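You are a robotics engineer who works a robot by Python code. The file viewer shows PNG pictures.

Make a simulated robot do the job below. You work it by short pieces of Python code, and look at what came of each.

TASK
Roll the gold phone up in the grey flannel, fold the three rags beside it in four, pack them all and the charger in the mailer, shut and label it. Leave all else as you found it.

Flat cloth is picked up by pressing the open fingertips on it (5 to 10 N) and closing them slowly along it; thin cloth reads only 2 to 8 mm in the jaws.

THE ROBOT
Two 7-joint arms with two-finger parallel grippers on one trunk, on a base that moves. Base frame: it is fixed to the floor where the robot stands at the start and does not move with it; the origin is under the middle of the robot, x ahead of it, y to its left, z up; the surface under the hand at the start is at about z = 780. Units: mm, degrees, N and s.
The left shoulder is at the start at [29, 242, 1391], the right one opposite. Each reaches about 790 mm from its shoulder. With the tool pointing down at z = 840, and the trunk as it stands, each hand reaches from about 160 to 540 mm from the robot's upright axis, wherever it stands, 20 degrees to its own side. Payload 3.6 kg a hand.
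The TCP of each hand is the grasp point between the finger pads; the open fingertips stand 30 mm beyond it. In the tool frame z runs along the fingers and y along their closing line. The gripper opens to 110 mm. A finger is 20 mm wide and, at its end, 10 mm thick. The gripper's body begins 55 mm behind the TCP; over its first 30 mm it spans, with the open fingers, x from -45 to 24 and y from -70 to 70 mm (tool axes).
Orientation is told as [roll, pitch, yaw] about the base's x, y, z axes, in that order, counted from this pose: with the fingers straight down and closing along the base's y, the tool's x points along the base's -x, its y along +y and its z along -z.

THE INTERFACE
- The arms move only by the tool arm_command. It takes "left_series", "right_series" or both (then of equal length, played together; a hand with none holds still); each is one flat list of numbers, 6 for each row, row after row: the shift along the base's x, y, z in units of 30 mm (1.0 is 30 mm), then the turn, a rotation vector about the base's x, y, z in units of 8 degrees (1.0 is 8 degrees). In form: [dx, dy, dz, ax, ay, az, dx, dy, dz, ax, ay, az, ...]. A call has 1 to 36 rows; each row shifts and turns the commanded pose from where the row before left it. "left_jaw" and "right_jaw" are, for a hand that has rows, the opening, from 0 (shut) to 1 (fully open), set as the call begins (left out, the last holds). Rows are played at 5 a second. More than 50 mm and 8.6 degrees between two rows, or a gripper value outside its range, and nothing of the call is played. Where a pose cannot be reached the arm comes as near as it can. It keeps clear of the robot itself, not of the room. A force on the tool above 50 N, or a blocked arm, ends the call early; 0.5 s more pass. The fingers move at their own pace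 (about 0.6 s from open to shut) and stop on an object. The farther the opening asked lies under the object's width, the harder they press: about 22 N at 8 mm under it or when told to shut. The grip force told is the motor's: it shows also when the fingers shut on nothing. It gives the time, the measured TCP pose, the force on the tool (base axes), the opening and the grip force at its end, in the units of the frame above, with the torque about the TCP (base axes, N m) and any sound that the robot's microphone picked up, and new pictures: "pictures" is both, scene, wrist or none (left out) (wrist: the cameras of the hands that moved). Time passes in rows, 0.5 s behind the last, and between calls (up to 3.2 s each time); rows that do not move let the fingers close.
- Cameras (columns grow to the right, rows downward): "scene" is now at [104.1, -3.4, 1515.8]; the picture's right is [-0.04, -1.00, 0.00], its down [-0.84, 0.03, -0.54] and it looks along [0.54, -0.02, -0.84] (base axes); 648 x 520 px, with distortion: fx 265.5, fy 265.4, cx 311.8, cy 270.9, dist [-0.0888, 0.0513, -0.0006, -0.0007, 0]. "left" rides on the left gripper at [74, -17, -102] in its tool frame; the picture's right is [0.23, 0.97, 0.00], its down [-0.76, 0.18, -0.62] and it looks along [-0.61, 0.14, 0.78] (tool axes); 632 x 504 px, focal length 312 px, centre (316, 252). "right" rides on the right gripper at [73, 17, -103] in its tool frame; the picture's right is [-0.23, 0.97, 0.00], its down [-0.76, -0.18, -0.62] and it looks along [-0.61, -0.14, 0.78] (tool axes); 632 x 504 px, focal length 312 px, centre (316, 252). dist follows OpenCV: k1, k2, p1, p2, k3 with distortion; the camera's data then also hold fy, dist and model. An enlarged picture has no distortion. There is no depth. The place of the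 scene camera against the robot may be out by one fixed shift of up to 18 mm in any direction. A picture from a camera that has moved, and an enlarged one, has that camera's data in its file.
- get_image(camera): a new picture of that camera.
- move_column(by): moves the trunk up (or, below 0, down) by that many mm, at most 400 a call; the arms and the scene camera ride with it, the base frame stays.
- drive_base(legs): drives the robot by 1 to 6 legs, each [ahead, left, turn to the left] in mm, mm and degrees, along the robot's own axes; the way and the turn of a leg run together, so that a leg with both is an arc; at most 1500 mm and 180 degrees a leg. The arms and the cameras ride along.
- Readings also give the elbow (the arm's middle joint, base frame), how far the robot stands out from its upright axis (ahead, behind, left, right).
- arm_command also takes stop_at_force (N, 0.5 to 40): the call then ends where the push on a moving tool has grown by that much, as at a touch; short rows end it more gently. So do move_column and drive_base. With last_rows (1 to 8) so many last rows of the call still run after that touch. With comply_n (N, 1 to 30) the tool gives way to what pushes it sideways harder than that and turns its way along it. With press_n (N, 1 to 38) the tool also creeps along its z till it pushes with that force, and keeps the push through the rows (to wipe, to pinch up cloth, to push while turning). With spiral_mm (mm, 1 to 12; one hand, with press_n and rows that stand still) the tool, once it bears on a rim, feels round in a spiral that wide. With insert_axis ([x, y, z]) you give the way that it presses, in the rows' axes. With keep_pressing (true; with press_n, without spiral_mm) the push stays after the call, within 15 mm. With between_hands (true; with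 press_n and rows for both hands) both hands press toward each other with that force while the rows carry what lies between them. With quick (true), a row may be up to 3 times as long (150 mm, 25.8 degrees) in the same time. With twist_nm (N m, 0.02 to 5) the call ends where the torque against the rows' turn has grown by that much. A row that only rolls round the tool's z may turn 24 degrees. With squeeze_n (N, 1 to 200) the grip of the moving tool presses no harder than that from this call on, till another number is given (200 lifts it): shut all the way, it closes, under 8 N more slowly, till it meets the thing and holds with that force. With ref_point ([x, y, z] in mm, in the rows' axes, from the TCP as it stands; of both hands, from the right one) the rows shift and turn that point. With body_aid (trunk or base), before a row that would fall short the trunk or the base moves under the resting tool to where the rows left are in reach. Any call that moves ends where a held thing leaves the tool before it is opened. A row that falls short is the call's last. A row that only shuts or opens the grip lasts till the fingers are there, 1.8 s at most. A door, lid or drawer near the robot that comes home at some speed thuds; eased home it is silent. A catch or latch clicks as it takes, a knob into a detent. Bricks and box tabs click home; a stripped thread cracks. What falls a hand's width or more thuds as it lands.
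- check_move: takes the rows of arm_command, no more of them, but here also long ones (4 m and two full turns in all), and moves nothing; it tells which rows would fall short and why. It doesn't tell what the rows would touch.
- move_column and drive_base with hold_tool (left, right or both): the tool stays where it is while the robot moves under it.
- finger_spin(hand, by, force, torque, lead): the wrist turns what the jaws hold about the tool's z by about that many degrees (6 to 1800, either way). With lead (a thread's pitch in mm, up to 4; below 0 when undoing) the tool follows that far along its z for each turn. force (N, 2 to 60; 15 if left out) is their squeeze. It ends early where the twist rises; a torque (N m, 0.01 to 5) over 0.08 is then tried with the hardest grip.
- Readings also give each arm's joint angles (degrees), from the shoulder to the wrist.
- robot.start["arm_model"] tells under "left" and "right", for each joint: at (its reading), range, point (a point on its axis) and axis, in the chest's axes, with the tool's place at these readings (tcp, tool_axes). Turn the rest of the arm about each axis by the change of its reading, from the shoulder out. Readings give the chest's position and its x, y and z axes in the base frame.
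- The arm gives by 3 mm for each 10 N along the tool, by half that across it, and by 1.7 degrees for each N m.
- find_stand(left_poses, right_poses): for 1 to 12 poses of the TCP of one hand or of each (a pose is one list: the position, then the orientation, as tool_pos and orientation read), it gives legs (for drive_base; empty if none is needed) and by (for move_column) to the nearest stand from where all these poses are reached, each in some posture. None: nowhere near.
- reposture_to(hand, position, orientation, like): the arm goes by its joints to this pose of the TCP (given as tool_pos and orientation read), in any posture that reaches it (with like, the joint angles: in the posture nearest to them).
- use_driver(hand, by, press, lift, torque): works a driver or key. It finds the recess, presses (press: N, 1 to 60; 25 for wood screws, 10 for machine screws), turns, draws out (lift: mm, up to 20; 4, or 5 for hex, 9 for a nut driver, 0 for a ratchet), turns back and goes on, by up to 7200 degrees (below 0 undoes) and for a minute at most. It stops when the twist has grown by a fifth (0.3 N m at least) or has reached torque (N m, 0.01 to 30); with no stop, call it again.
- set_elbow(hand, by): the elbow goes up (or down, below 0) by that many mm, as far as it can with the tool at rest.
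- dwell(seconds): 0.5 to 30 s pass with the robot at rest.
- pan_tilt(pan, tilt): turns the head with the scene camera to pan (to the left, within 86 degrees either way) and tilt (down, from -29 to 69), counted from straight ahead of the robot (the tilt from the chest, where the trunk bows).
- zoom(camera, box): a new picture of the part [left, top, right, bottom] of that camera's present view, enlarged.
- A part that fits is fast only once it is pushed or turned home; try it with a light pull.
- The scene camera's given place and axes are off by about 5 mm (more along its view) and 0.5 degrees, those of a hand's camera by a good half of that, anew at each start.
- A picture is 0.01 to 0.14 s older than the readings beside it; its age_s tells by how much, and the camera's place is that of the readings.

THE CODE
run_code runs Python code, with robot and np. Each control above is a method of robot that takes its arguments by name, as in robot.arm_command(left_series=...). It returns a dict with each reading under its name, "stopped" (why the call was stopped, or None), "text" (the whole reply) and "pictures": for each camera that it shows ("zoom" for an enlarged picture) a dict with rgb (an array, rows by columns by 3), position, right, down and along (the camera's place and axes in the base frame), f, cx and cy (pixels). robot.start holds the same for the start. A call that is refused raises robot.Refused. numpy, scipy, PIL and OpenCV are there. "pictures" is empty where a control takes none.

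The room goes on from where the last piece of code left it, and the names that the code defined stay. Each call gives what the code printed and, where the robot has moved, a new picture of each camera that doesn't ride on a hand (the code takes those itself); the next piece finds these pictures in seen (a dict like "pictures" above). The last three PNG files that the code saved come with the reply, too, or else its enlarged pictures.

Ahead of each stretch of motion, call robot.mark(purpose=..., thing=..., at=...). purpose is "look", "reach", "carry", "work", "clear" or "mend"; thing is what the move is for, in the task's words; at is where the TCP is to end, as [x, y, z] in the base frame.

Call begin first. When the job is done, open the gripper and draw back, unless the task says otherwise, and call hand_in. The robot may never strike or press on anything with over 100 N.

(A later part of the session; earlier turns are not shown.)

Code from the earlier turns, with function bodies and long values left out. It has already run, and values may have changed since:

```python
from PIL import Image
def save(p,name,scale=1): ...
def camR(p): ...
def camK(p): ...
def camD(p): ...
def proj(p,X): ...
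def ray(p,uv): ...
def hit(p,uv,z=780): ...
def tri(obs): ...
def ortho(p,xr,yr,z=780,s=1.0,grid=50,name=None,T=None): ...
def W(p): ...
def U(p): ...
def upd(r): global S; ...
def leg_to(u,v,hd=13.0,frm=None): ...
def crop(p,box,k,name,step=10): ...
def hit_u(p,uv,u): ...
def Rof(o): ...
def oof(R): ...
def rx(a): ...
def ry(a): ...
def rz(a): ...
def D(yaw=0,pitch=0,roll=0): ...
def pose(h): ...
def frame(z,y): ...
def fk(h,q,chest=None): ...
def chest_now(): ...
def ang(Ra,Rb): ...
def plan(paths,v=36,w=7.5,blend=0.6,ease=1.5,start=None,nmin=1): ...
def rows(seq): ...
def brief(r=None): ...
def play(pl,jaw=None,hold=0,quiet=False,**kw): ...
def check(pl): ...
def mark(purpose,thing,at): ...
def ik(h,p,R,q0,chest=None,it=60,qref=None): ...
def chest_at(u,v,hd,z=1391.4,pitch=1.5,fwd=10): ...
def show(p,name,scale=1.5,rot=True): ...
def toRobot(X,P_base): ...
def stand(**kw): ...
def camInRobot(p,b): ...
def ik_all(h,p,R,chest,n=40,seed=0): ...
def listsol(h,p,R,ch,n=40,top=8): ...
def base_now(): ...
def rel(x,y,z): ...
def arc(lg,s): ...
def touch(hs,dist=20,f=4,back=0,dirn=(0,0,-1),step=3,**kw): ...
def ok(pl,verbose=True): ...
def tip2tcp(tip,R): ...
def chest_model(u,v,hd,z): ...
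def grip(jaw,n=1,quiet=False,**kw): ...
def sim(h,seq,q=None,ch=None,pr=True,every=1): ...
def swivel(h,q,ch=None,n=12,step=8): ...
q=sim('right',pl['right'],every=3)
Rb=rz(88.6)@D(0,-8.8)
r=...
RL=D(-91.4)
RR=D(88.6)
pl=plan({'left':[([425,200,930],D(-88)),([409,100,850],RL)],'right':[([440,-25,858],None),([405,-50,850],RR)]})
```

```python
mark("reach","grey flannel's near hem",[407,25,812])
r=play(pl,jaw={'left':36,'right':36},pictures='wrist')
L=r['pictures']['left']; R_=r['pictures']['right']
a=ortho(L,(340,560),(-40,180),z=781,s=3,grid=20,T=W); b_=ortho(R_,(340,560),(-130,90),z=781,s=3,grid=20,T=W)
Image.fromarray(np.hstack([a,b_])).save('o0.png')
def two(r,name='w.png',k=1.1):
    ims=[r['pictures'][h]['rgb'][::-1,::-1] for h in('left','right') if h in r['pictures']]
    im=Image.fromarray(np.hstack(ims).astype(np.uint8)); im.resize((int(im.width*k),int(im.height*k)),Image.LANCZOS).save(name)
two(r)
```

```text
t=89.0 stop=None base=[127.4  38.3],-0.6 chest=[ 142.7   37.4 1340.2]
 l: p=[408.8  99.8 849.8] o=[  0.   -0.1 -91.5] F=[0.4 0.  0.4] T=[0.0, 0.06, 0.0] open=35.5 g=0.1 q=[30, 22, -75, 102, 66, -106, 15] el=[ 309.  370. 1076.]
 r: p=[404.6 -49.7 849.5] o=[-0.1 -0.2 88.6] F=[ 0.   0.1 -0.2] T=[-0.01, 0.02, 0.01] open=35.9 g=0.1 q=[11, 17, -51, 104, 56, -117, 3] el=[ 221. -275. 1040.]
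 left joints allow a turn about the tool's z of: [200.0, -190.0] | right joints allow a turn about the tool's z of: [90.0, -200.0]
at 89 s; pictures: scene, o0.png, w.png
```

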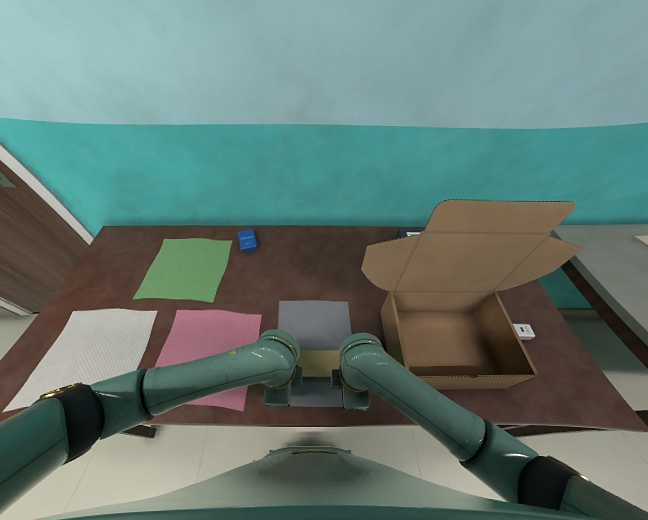

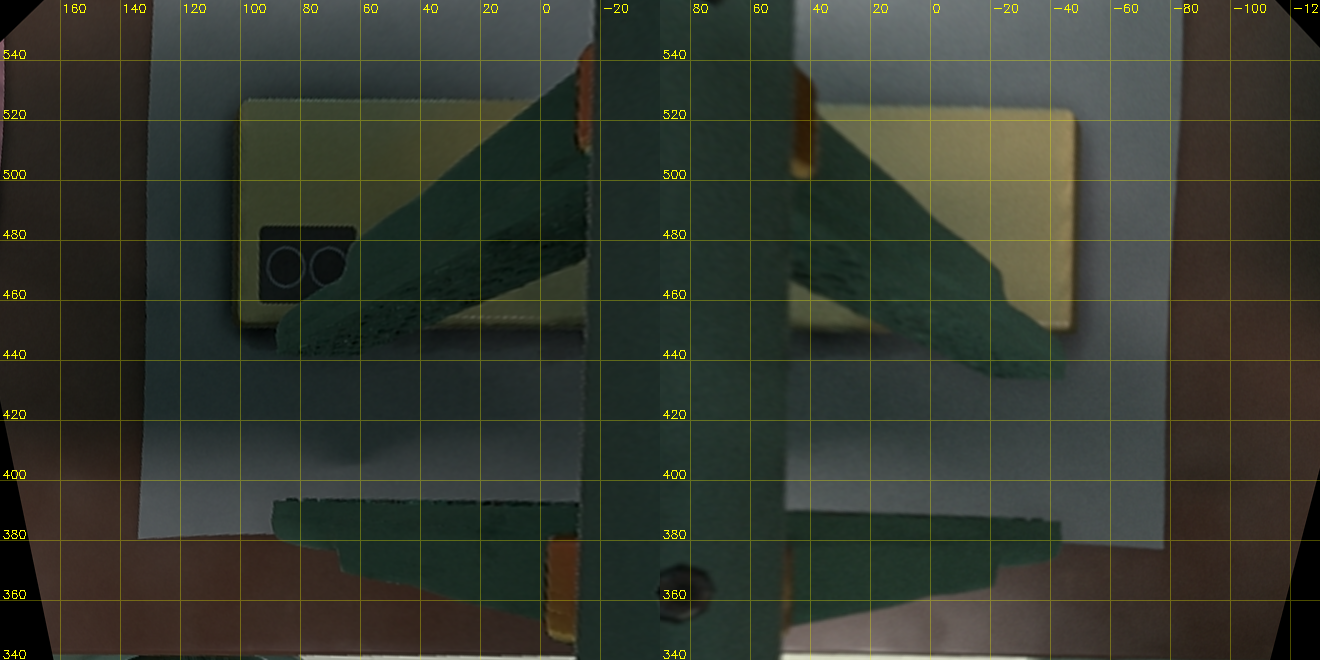

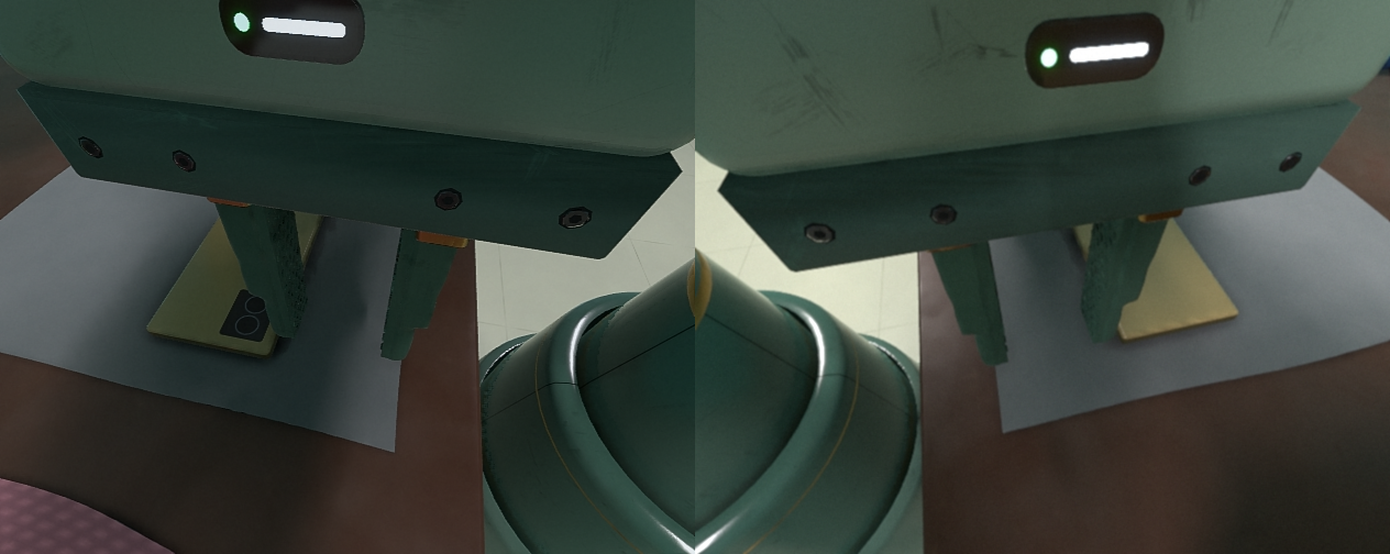

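```python
pl=plan({'left':[([404.5,102,817],RL)],'right':[([401.5,-48,817],RR)]},v=20)
r=play(pl,quiet=True)
def press(hs,f=7,n=8,jaw=None,quiet=False,**kw):
    a={}
    for h in hs:
        a[h+'_series']=[0.]*6*n
        if jaw is not None: a[h+'_jaw']=float(jaw/110)
    r=upd(robot.arm_command(**a,press_n=f,**kw))
    if not quiet: brief(r)
    return r
r=press(['left','right'],7,6)
```

```text
t=91.6 stop=None base=[127.4  38.3],-0.6 chest=[ 142.1   37.3 1340.2]
 l: p=[404.4 102.1 810. ] o=[  0.   -0.2 -91.5] F=[0.1 1.3 7.5] T=[0.04, 0.17, -0.01] open=35.9 g=0.1 q=[28, 21, -76, 94, 59, -97, 9] el=[ 299.  363. 1069.]
 r: p=[401.8 -48.1 811.1] o=[-0.2  0.3 88.6] F=[ 0.1 -1.6  8.6] T=[0.0, 0.09, 0.01] open=35.9 g=0.0 q=[11, 16, -54, 96, 50, -107, -2] el=[ 222. -271. 1040.]
 left_mean force: [0.21, 0.56, 3.25] | right_mean force: [0.31, -0.75, 3.74] | left joints allow a turn about the tool's z of: [210.0, -180.0] | right joints allow a turn about the tool's z of: [100.0, -190.0]
at 92 s; pictures: scene
```

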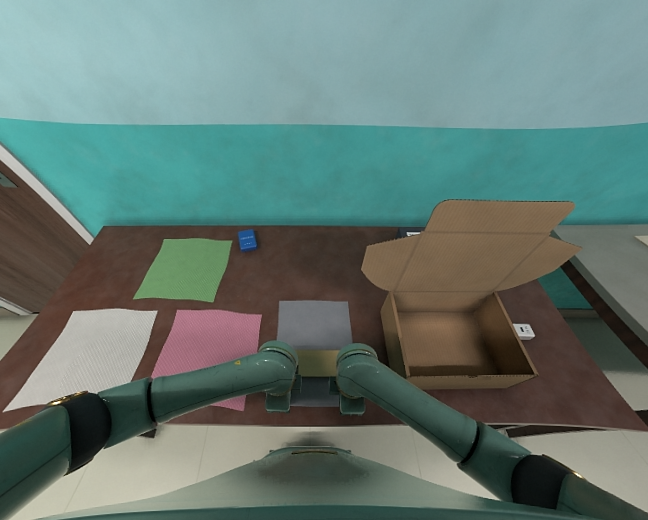

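```python
mark("work","grey flannel, pinch the hem",[403,27,811])
r=press(['left','right'],7,6,jaw=0,squeeze_n=22,pictures='wrist'); two(r)
def zz(box=(200,130,440,300),name='z.png',hs=('left','right'),k=1.1):
    ims=[robot.zoom(camera=h,box=list(box))['pictures']['zoom']['rgb'][::-1,::-1] for h in hs]
    im=Image.fromarray(np.hstack(ims).astype(np.uint8)); im.resize((int(im.width*k),int(im.height*k)),Image.LANCZOS).save(name)
zz((200,90,440,282))
```

```text
t=97.9 stop=None base=[127.4  38.3],-0.6 chest=[ 142.    37.3 1340.2]
 l: p=[404.6 101.  809.9] o=[ -0.2  -0.1 -91.3] F=[ 0.3 -0.6  6.2] T=[-0.03, 0.06, 0.0] open=8.1 g=7.4 q=[28, 21, -76, 94, 60, -98, 9] el=[ 300.  362. 1069.]
 r: p=[401.7 -47.6 811.4] o=[-0.1  0.1 88.7] F=[-1.1  0.9  7.7] T=[-0.01, 0.05, 0.01] open=8.1 g=11.1 q=[11, 16, -54, 96, 50, -107, -2] el=[ 222. -271. 1040.]
 left_mean force: [-0.19, -0.22, 6.58] | right_mean force: [-0.77, 0.7, 6.72] | left joints allow a turn about the tool's z of: [210.0, -180.0] | right joints allow a turn about the tool's z of: [100.0, -190.0]
at 98 s; pictures: scene, w.png, z.png
```

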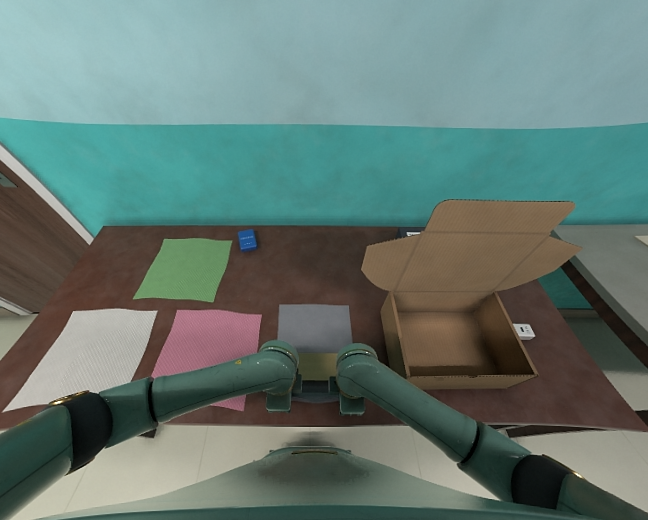

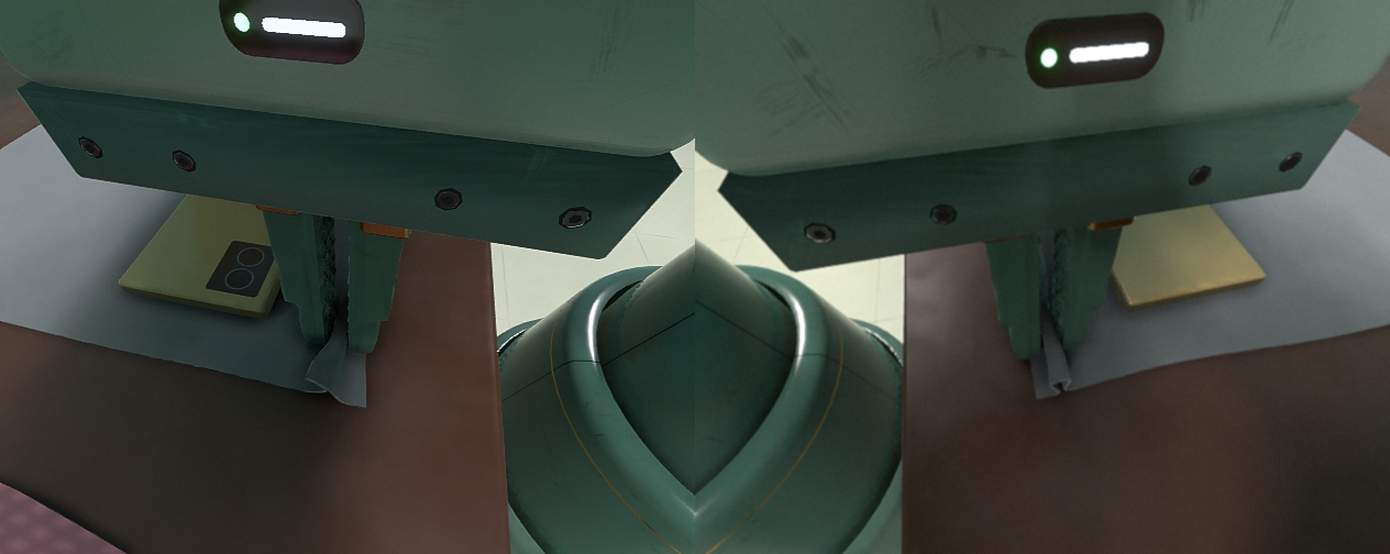

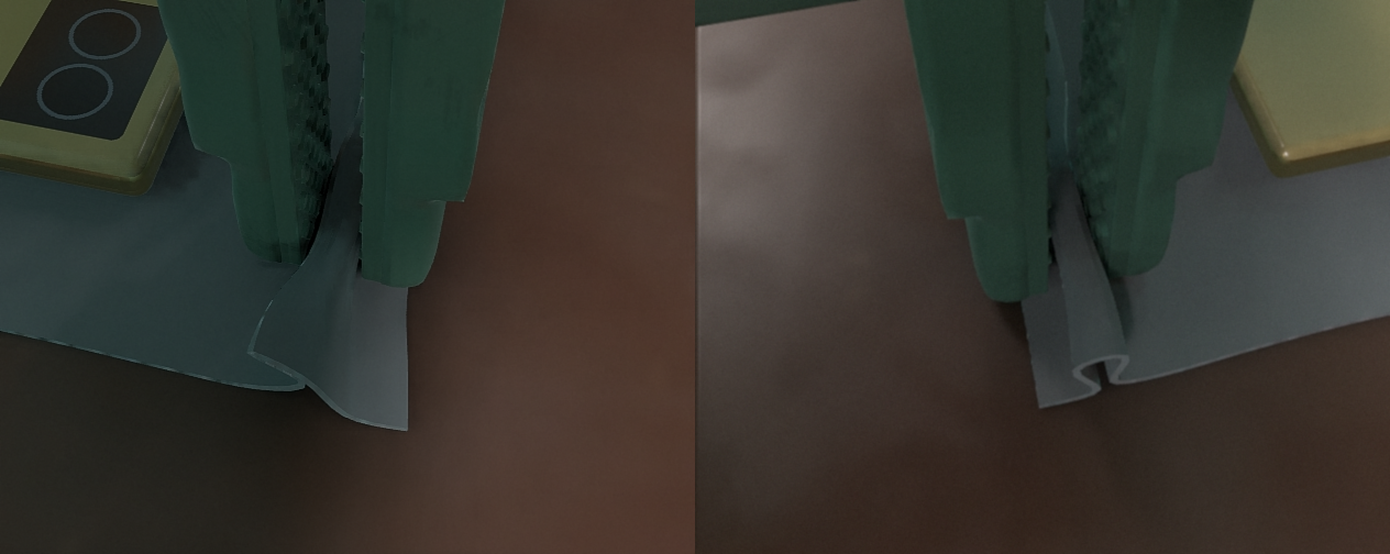

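```python
def both(deltas,**kw):
    pL,pR=pose('left')[0],pose('right')[0]
    return plan({'left':[pL+d for d in np.array(deltas,float)],'right':[pR+d for d in np.array(deltas,float)]},**kw)
mark("work","grey flannel, roll the phone up",[353,47,816])
pl=both([[-10,4,5],[-50,20,6]],v=12)
if ok(pl):
    r=play(pl,pictures='wrist'); two(r)
    L=r['pictures']['left']; R_=r['pictures']['right']
    a=ortho(L,(320,640),(20,180),z=781,s=2.5,grid=20,T=W); b_=ortho(R_,(320,640),(-90,70),z=781,s=2.5,grid=20,T=W)
    Image.fromarray(np.hstack([a,b_])).save('o0.png')
```

```text
t=99.8 stop=None base=[127.4  38.3],-0.6 chest=[ 142.9   37.1 1340. ]
 l: p=[354.6 122.  813. ] o=[ -0.2   0.  -91.2] F=[ 0.8 -0.7  0.1] T=[-0.01, 0.02, 0.0] open=8.1 g=8.0 q=[23, 27, -78, 104, 56, -99, 15] el=[ 272.  392. 1068.]
 r: p=[351.4 -27.9 814. ] o=[ 0.   0.2 88.7] F=[ 0.3  0.5 -0.7] T=[-0.01, 0.02, 0.01] open=8.1 g=9.7 q=[6, 16, -57, 102, 46, -110, 4] el=[ 192. -267. 1034.]
 left joints allow a turn about the tool's z of: [220.0, -190.0] | right joints allow a turn about the tool's z of: [90.0, -220.0]
at 100 s; pictures: scene, w.png, o0.png
```

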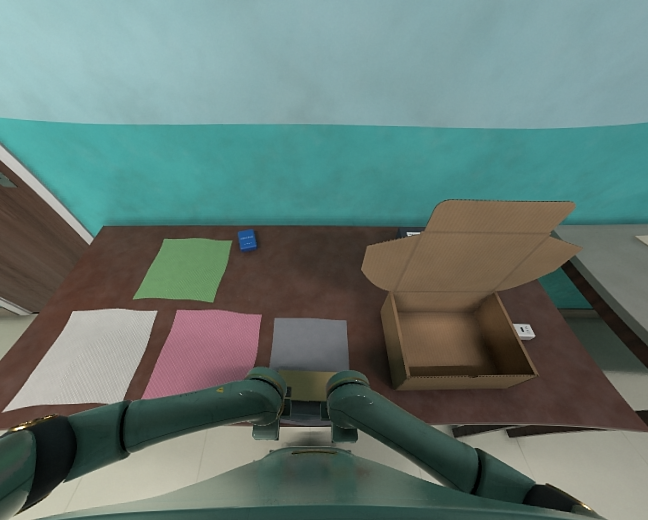

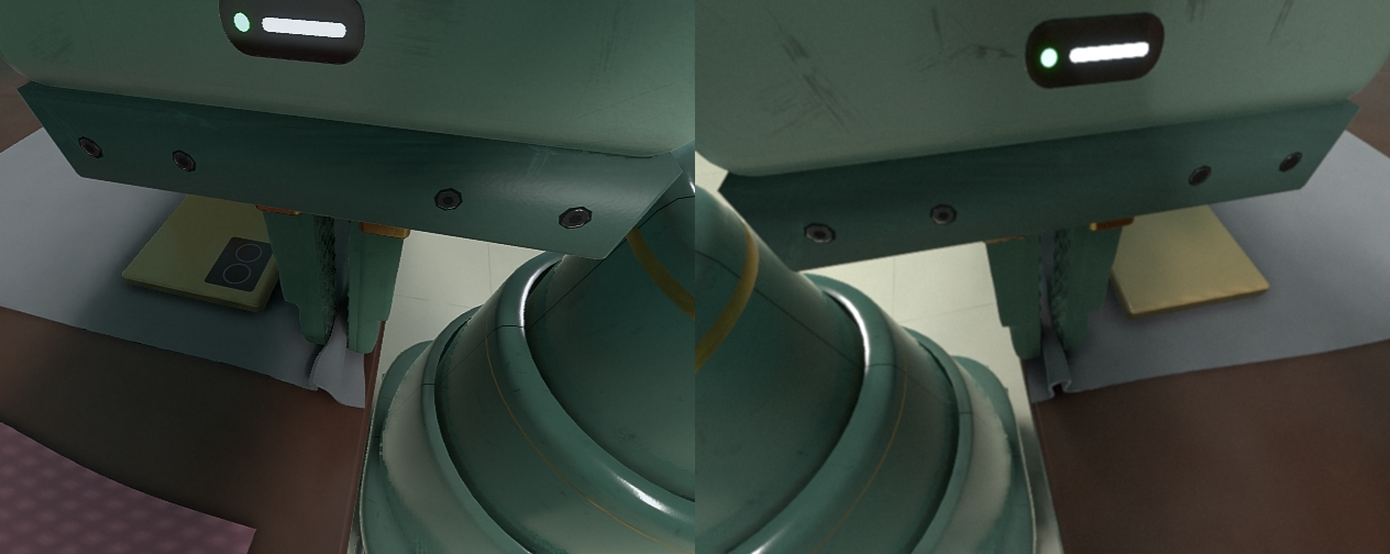

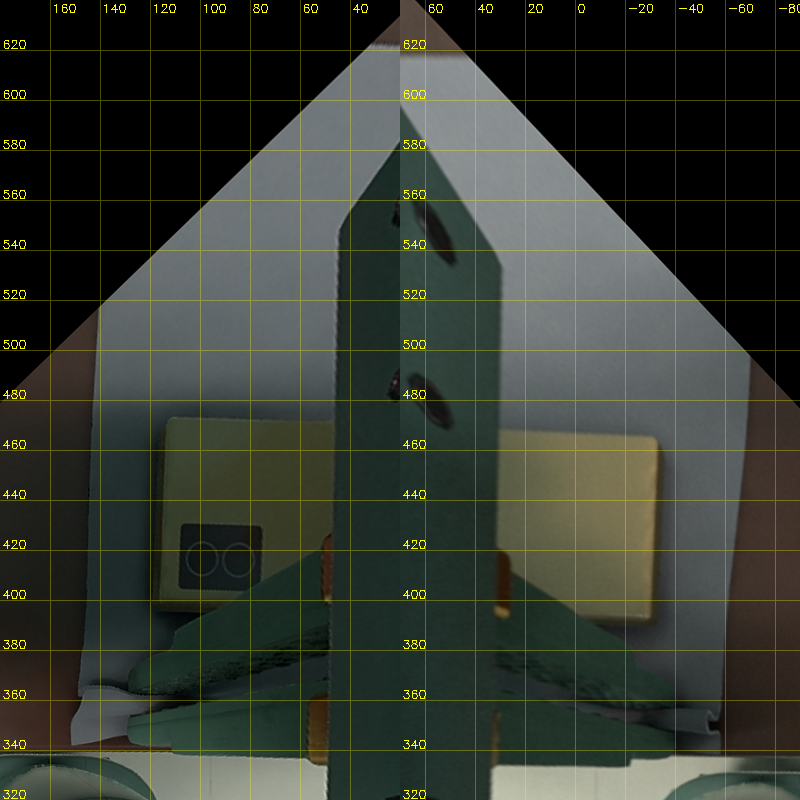

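```python
mark("work","grey flannel, roll the phone up",[413,47,827])
pl=both([[12,0,21],[36,0,32],[54,0,22],[61,0,14]],v=12,blend=0.4)
if ok(pl):
    r=play(pl,pictures='wrist'); zz((170,70,470,310))
```

```text
t=101.9 stop=None base=[127.4  38.3],-0.6 chest=[ 142.7   37.2 1340. ]
 l: p=[415.  121.6 827.2] o=[  0.    0.1 -91.2] F=[-0.1 -0.7  0.2] T=[0.03, 0.03, 0.01] open=8.1 g=7.1 q=[28, 24, -74, 98, 62, -100, 9] el=[ 303.  382. 1077.]
 r: p=[412.8 -28.1 828.3] o=[ 0.   0.3 88.6] F=[-0.2  0.3 -0.3] T=[0.02, -0.0, 0.02] open=8.1 g=10.5 q=[12, 13, -53, 96, 52, -112, 1] el=[ 230. -251. 1038.]
 left joints allow a turn about the tool's z of: [210.0, -200.0] | right joints allow a turn about the tool's z of: [80.0, -190.0]
at 102 s; pictures: scene, z.png
```

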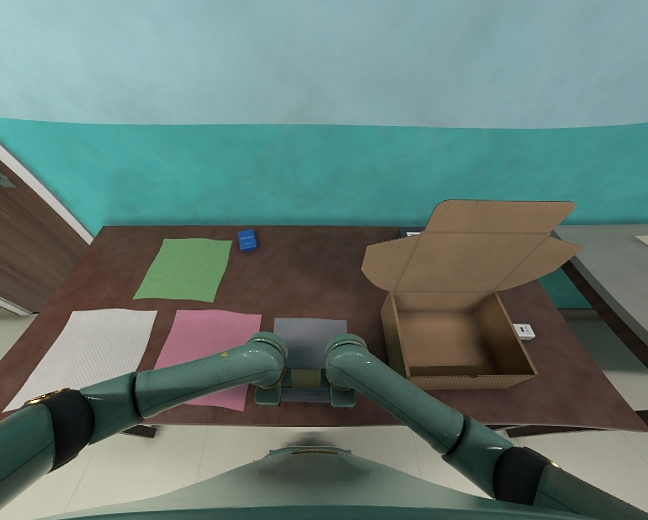

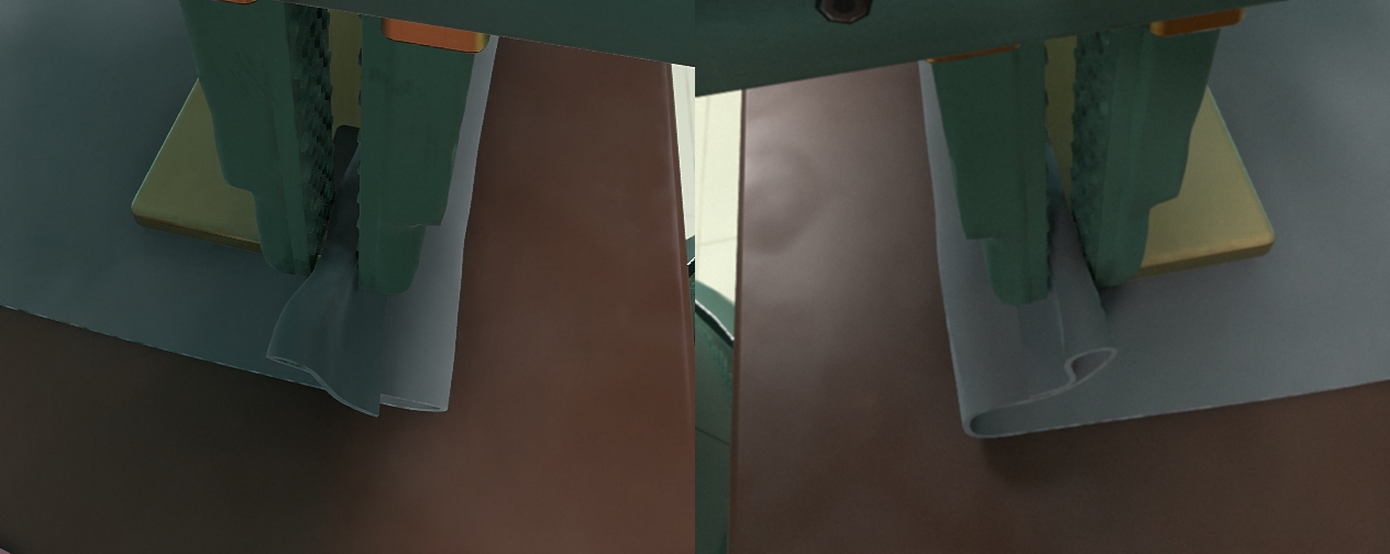

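```python
mark("work","grey flannel, stroke the hem flat",[445,47,828])
pl=both([[30,0,0.5]],v=9)
r=play(pl,jaw={'left':36,'right':36},pictures='wrist',hold=1); zz((170,70,470,310))
```

```text
t=103.4 stop=None base=[127.4  38.3],-0.6 chest=[ 142.9   37.3 1340. ]
 l: p=[445.1 122.  827.2] o=[  0.    0.1 -91.2] F=[-0.1  0.   0.3] T=[-0.01, -0.01, -0.01] open=36.3 g=0.0 q=[31, 23, -73, 93, 64, -98, 5] el=[ 316.  373. 1082.]
 r: p=[442.8 -27.6 828.1] o=[ 0.1  0.3 88.6] F=[-0.  -0.2 -0.2] T=[0.03, 0.0, 0.01] open=36.3 g=0.1 q=[16, 11, -52, 91, 54, -111, -2] el=[ 252. -243. 1042.]
 left joints allow a turn about the tool's z of: [190.0, -200.0] | right joints allow a turn about the tool's z of: [80.0, -190.0]
at 103 s; pictures: scene, z.png
```

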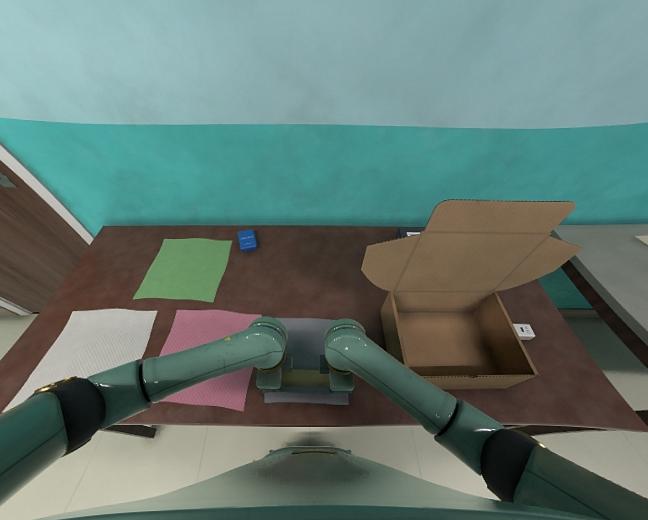

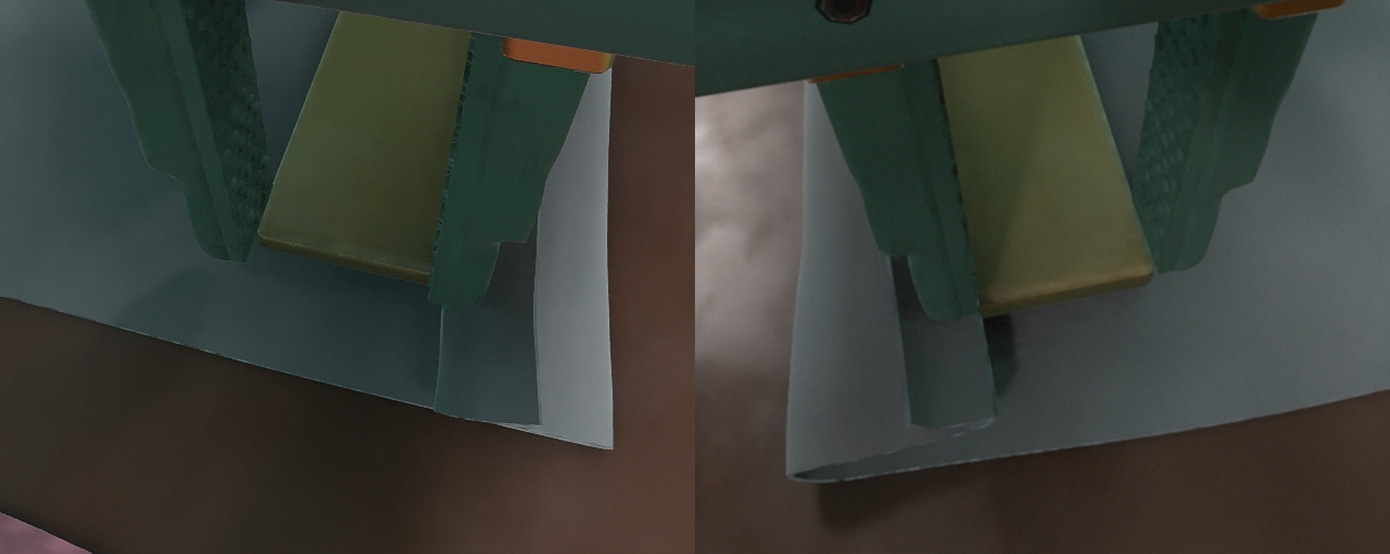

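```python
L=r['pictures']['left']; R_=r['pictures']['right']
a=ortho(L,(360,500),(60,170),z=793,s=5,grid=10,T=W); b_=ortho(R_,(360,500),(-80,30),z=793,s=5,grid=10,T=W)
Image.fromarray(np.hstack([a,b_])).save('o0.png')
pl=plan({'left':[[438,112,831],[433,106,829]],'right':[[436,-22,832],[431,-18,830]]},v=8)
print(check(pl))
```

```text
every row is in reach
at 103 s; pictures: scene, o0.png
```

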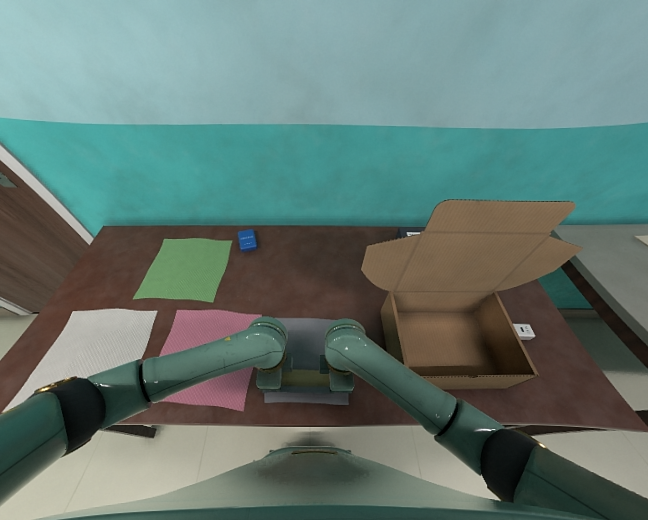

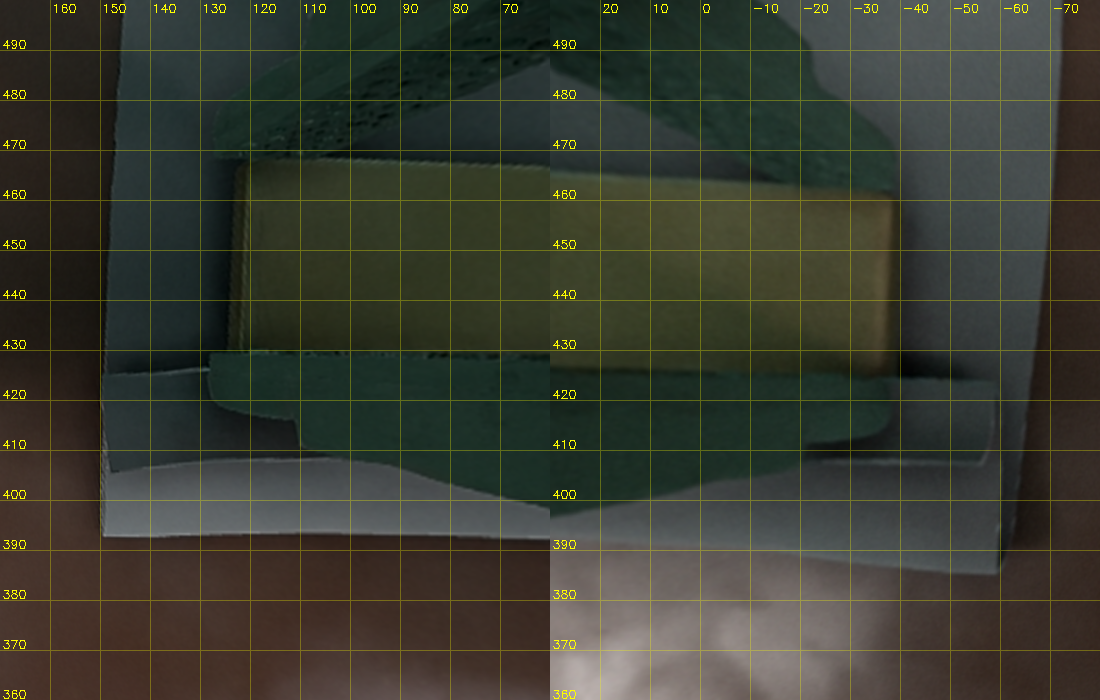

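```python
pl=plan({'left':[[439,117,830],[433,113,828]],'right':[[437,-24,831],[432,-20,829]]},v=8)
r=play(pl,quiet=True)
r=press(['left','right'],2,5,pictures='wrist'); zz((170,70,470,310),'z0.png')
```

```text
t=105.9 stop=None base=[127.4  38.3],-0.6 chest=[ 142.9   37.3 1340. ]
 l: p=[433.6 113.4 824.9] o=[  0.    0.1 -91.2] F=[ 0.3 -0.2  0.3] T=[0.02, 0.04, 0.01] open=36.3 g=0.2 q=[30, 22, -74, 94, 63, -99, 7] el=[ 313.  368. 1078.]
 r: p=[431.3 -20.1 825.7] o=[ 0.   0.3 88.6] F=[-0.1  0.  -0.4] T=[0.0, 0.01, 0.0] open=36.3 g=0.1 q=[15, 10, -53, 91, 52, -111, -1] el=[ 246. -239. 1040.]
 left_mean force: [0.38, 0.06, 0.22] | right_mean force: [0.03, 0.06, -0.35] | left joints allow a turn about the tool's z of: [190.0, -190.0] | right joints allow a turn about the tool's z of: [80.0, -190.0]
at 106 s; pictures: scene, z0.png
```

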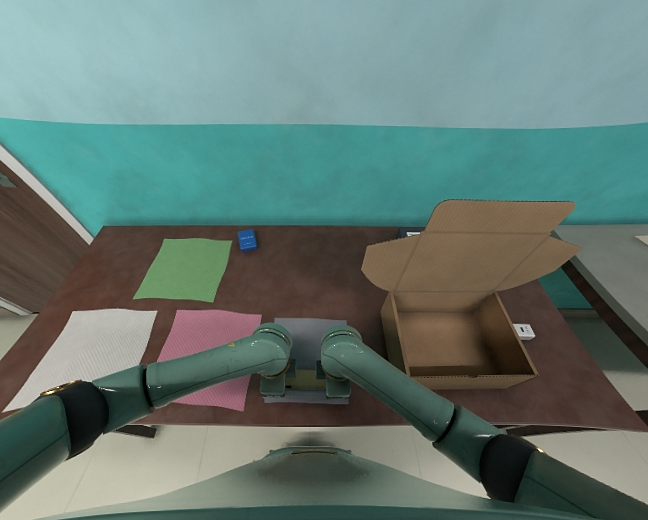

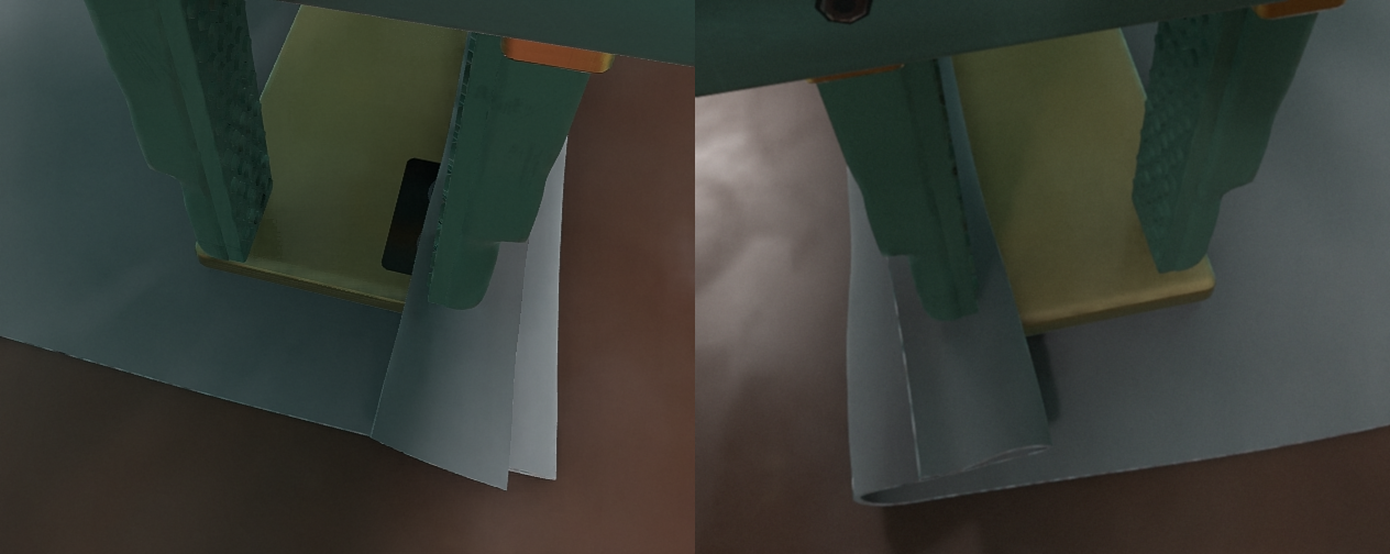

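```python
pl=both([[-2,0,-1.8],[44,0,-1.8]],v=7,blend=0.2)
r=play(pl,pictures='wrist'); zz((170,70,470,310),'z0.png')
```

```text
t=108.1 stop=None base=[127.4  38.3],-0.6 chest=[ 142.8   37.2 1340. ]
 l: p=[476.8 113.1 823.8] o=[  0.    0.1 -91.3] F=[ 0.1 -0.1  0.4] T=[0.01, -0.0, 0.01] open=36.3 g=0.1 q=[34, 19, -72, 86, 65, -97, 1] el=[ 332.  353. 1085.]
 r: p=[475.1 -20.1 823.5] o=[ 0.1  0.2 88.6] F=[ 0.1 -0.3 -0.3] T=[0.06, 0.02, 0.0] open=36.3 g=0.0 q=[21, 8, -52, 83, 54, -108, -6] el=[ 276. -227. 1049.]
 left joints allow a turn about the tool's z of: [180.0, -200.0] | right joints allow a turn about the tool's z of: [80.0, -180.0]
at 108 s; pictures: scene, z0.png
```

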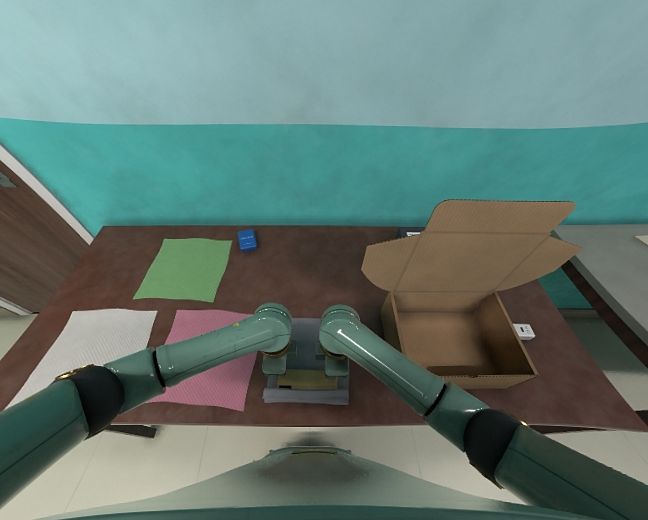

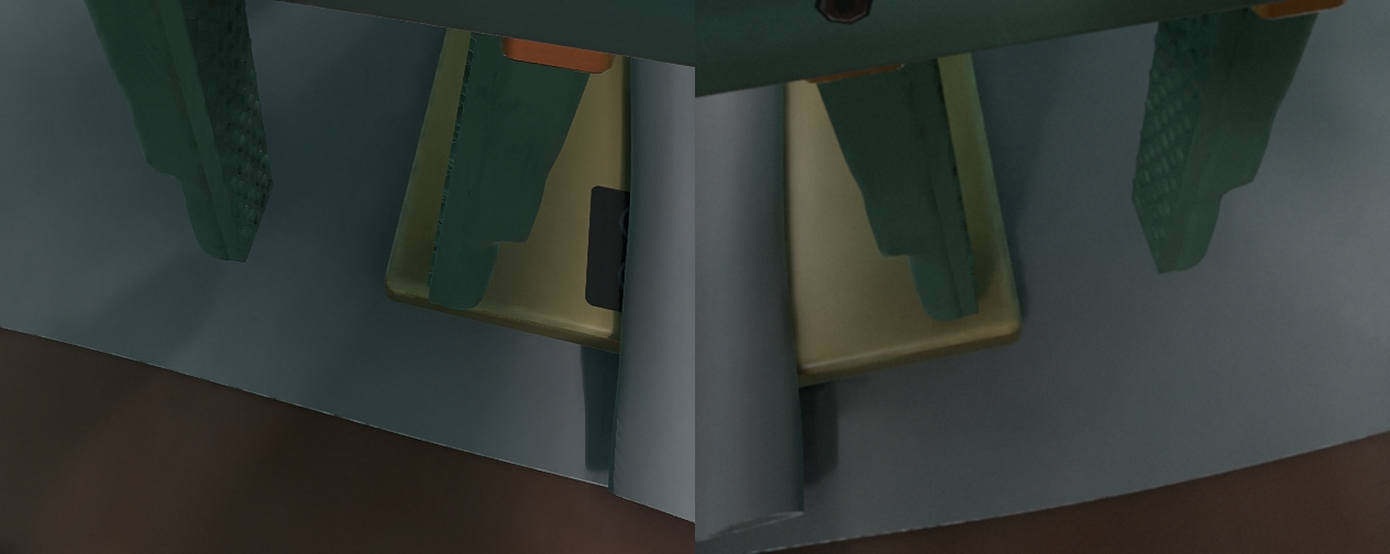

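```python
pl=plan({'left':[([500,112,842],None),([606,108,838],RL)],'right':[([498,-22,842],None),([604,-28,838],RR)]},v=30)
print(check(plan({'left':[([500,112,842],None),([612,108,838],RL),[612,108,808]],'right':[([498,-22,842],None),([610,-28,838],RR),[610,-28,808]]},v=30)))
sim('right',pl['right'],every=3);
```

```text
every row is in reach
[481. -21. 828.] [  22.    8.  -51.   82.   54. -108.   -6.] 0 el [ 280. -225. 1051.]
[549. -25. 840.] [  32.    4.  -48.   68.   57. -105.  -14.] 0 el [ 328. -205. 1075.]
[604. -28. 838.] [ 41.  -1. -48.  49.  56. -95. -25.] 0 el [ 369. -177. 1108.]
at 108 s; pictures: scene
```

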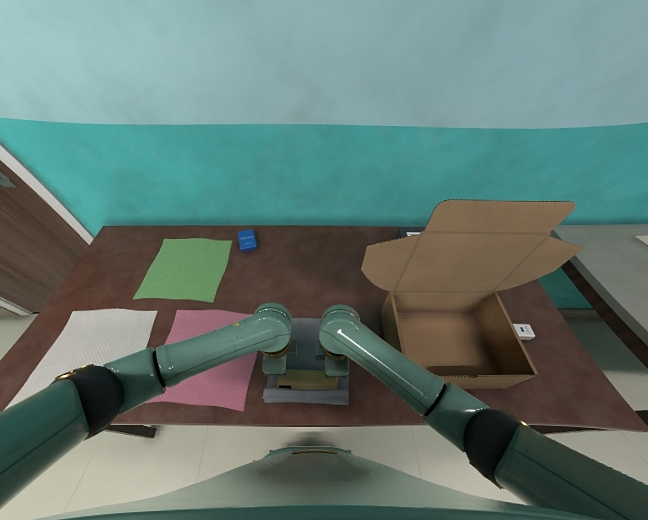

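```python
mark("reach","grey flannel's far hem",[606,40,812])
r=play(pl,jaw={'left':32,'right':32},pictures='wrist')
def duo(r,ur,vl,vr,z=781,s=3,grid=20,name='o0.png'):
    a=ortho(r['pictures']['left'],ur,vl,z=z,s=s,grid=grid,T=W); b_=ortho(r['pictures']['right'],ur,vr,z=z,s=s,grid=grid,T=W)
    Image.fromarray(np.hstack([a,b_])).save(name)
duo(r,(440,680),(0,180),(-100,80))
```

```text
t=110.2 stop=None base=[127.4  38.3],-0.6 chest=[ 143.2   37.4 1340. ]
 l: p=[606.1 108.4 837.1] o=[ -0.1   0.  -91.3] F=[ 0.1 -0.1  0. ] T=[-0.01, 0.02, 0.01] open=32.2 g=0.0 q=[47, 6, -66, 51, 70, -89, -22] el=[ 394.  280. 1125.]
 r: p=[604.4 -28.3 838.1] o=[ 0.1  0.3 88.6] F=[-0.3 -0.1 -0.1] T=[0.02, -0.03, 0.0] open=32.2 g=0.0 q=[41, -2, -48, 49, 56, -95, -25] el=[ 370. -177. 1108.]
 left joints allow a turn about the tool's z of: [150.0, -210.0] | right joints allow a turn about the tool's z of: [180.0, -150.0]
at 110 s; pictures: scene, o0.png
```

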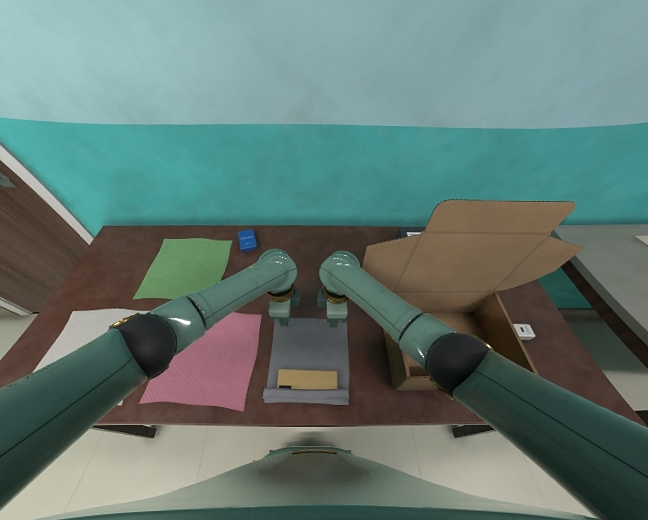

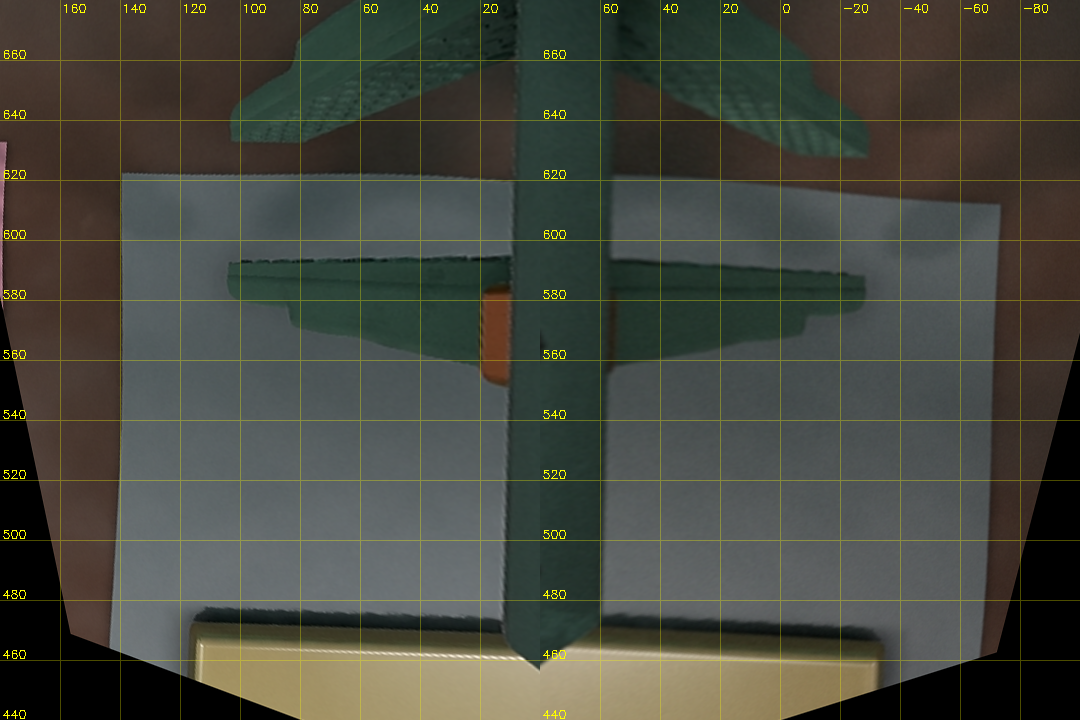

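```python
pl=plan({'left':[([606,108,814],RL)],'right':[([601.5,-28,815],RR)]},v=20)
r=play(pl,quiet=True)
r=press(['left','right'],7,4,quiet=True)
mark("work","grey flannel, pinch the far hem",[604,40,811])
r=press(['left','right'],7,2,jaw=0,squeeze_n=22,pictures='wrist'); zz((170,70,470,310),'z0.png')
```

```text
t=113.3 stop=None base=[127.4  38.3],-0.6 chest=[ 141.6   37.4 1340.1]
 l: p=[606.1 107.1 810.6] o=[  0.1   0.  -91.6] F=[-0.7 -0.4  8.2] T=[-0.01, 0.15, 0.0] open=6.7 g=21.8 q=[47, 1, -67, 41, 68, -81, -29] el=[ 393.  257. 1125.]
 r: p=[600.9 -27.1 811.5] o=[-0.1 -0.2 88.6] F=[-1.7  0.5  7.5] T=[-0.04, 0.11, 0.0] open=7.0 g=22.0 q=[42, -4, -49, 40, 53, -86, -30] el=[ 371. -165. 1112.]
 left_mean force: [-0.7, -0.47, 6.55] | right_mean force: [-1.71, -0.21, 7.1] | left joints allow a turn about the tool's z of: [140.0, -210.0] | right joints allow a turn about the tool's z of: [210.0, -140.0]
at 113 s; pictures: scene, z0.png
```

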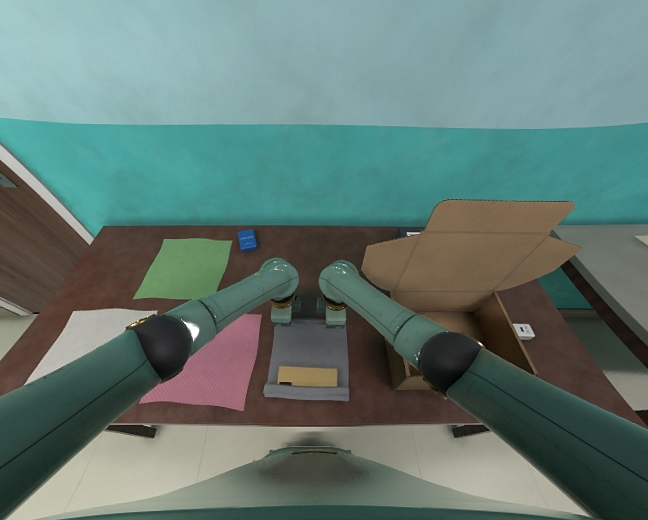

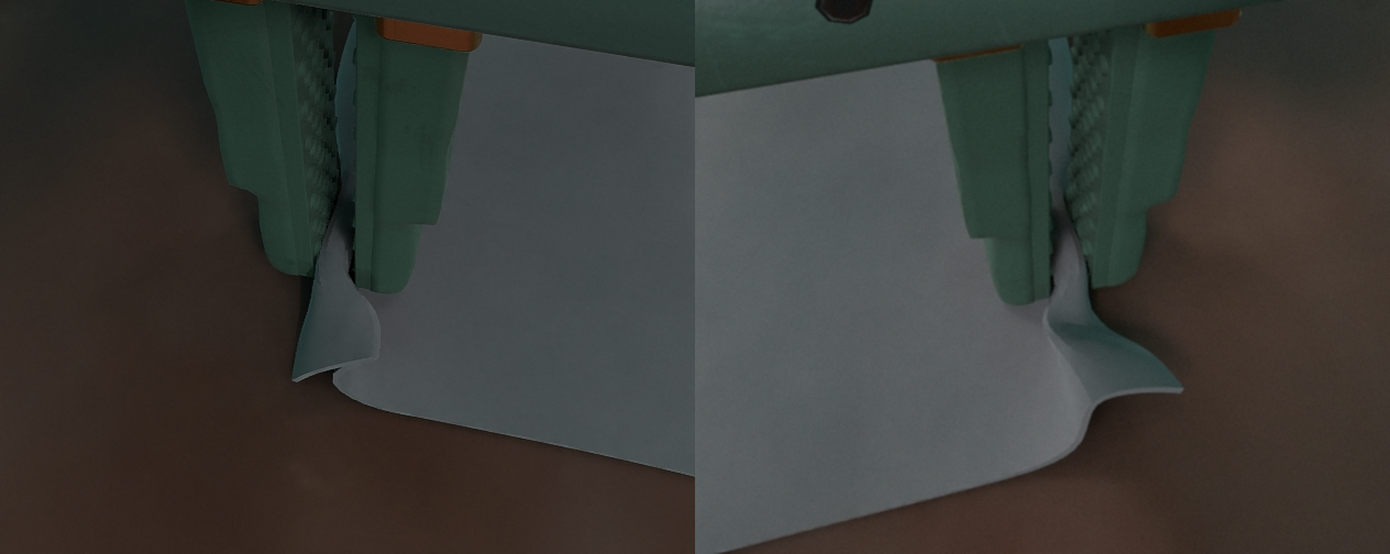

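```python
mark("work","grey flannel, roll the phone up",[367,44,820])
pl=both([[-46,1,57],[-116,3,116],[-166,5,90],[-214,7,44],[-237,8,11]],v=22,blend=0.5)
if ok(pl):
    r=play(pl,pictures='wrist'); two(r); duo(r,(320,520),(20,180),(-90,70),z=788)
```

```text
t=117.0 stop=None base=[127.4  38.3],-0.6 chest=[ 142.9   37.2 1340.1]
 l: p=[369.3 116.3 817.8] o=[ -0.1  -0.3 -91.5] F=[ 0.2 -0.6  0.2] T=[-0.03, 0.02, -0.01] open=6.7 g=21.8 q=[25, 26, -78, 102, 58, -99, 14] el=[ 283.  386. 1070.]
 r: p=[364.6 -19.6 818.5] o=[-0.2 -0.2 88.7] F=[ 0.4  0.4 -0.1] T=[0.04, 0.02, 0.01] open=7.0 g=21.7 q=[8, 15, -58, 100, 48, -110, 4] el=[ 204. -261. 1034.]
 left joints allow a turn about the tool's z of: [220.0, -190.0] | right joints allow a turn about the tool's z of: [80.0, -220.0]
at 117 s; pictures: scene, w.png, o0.png
```

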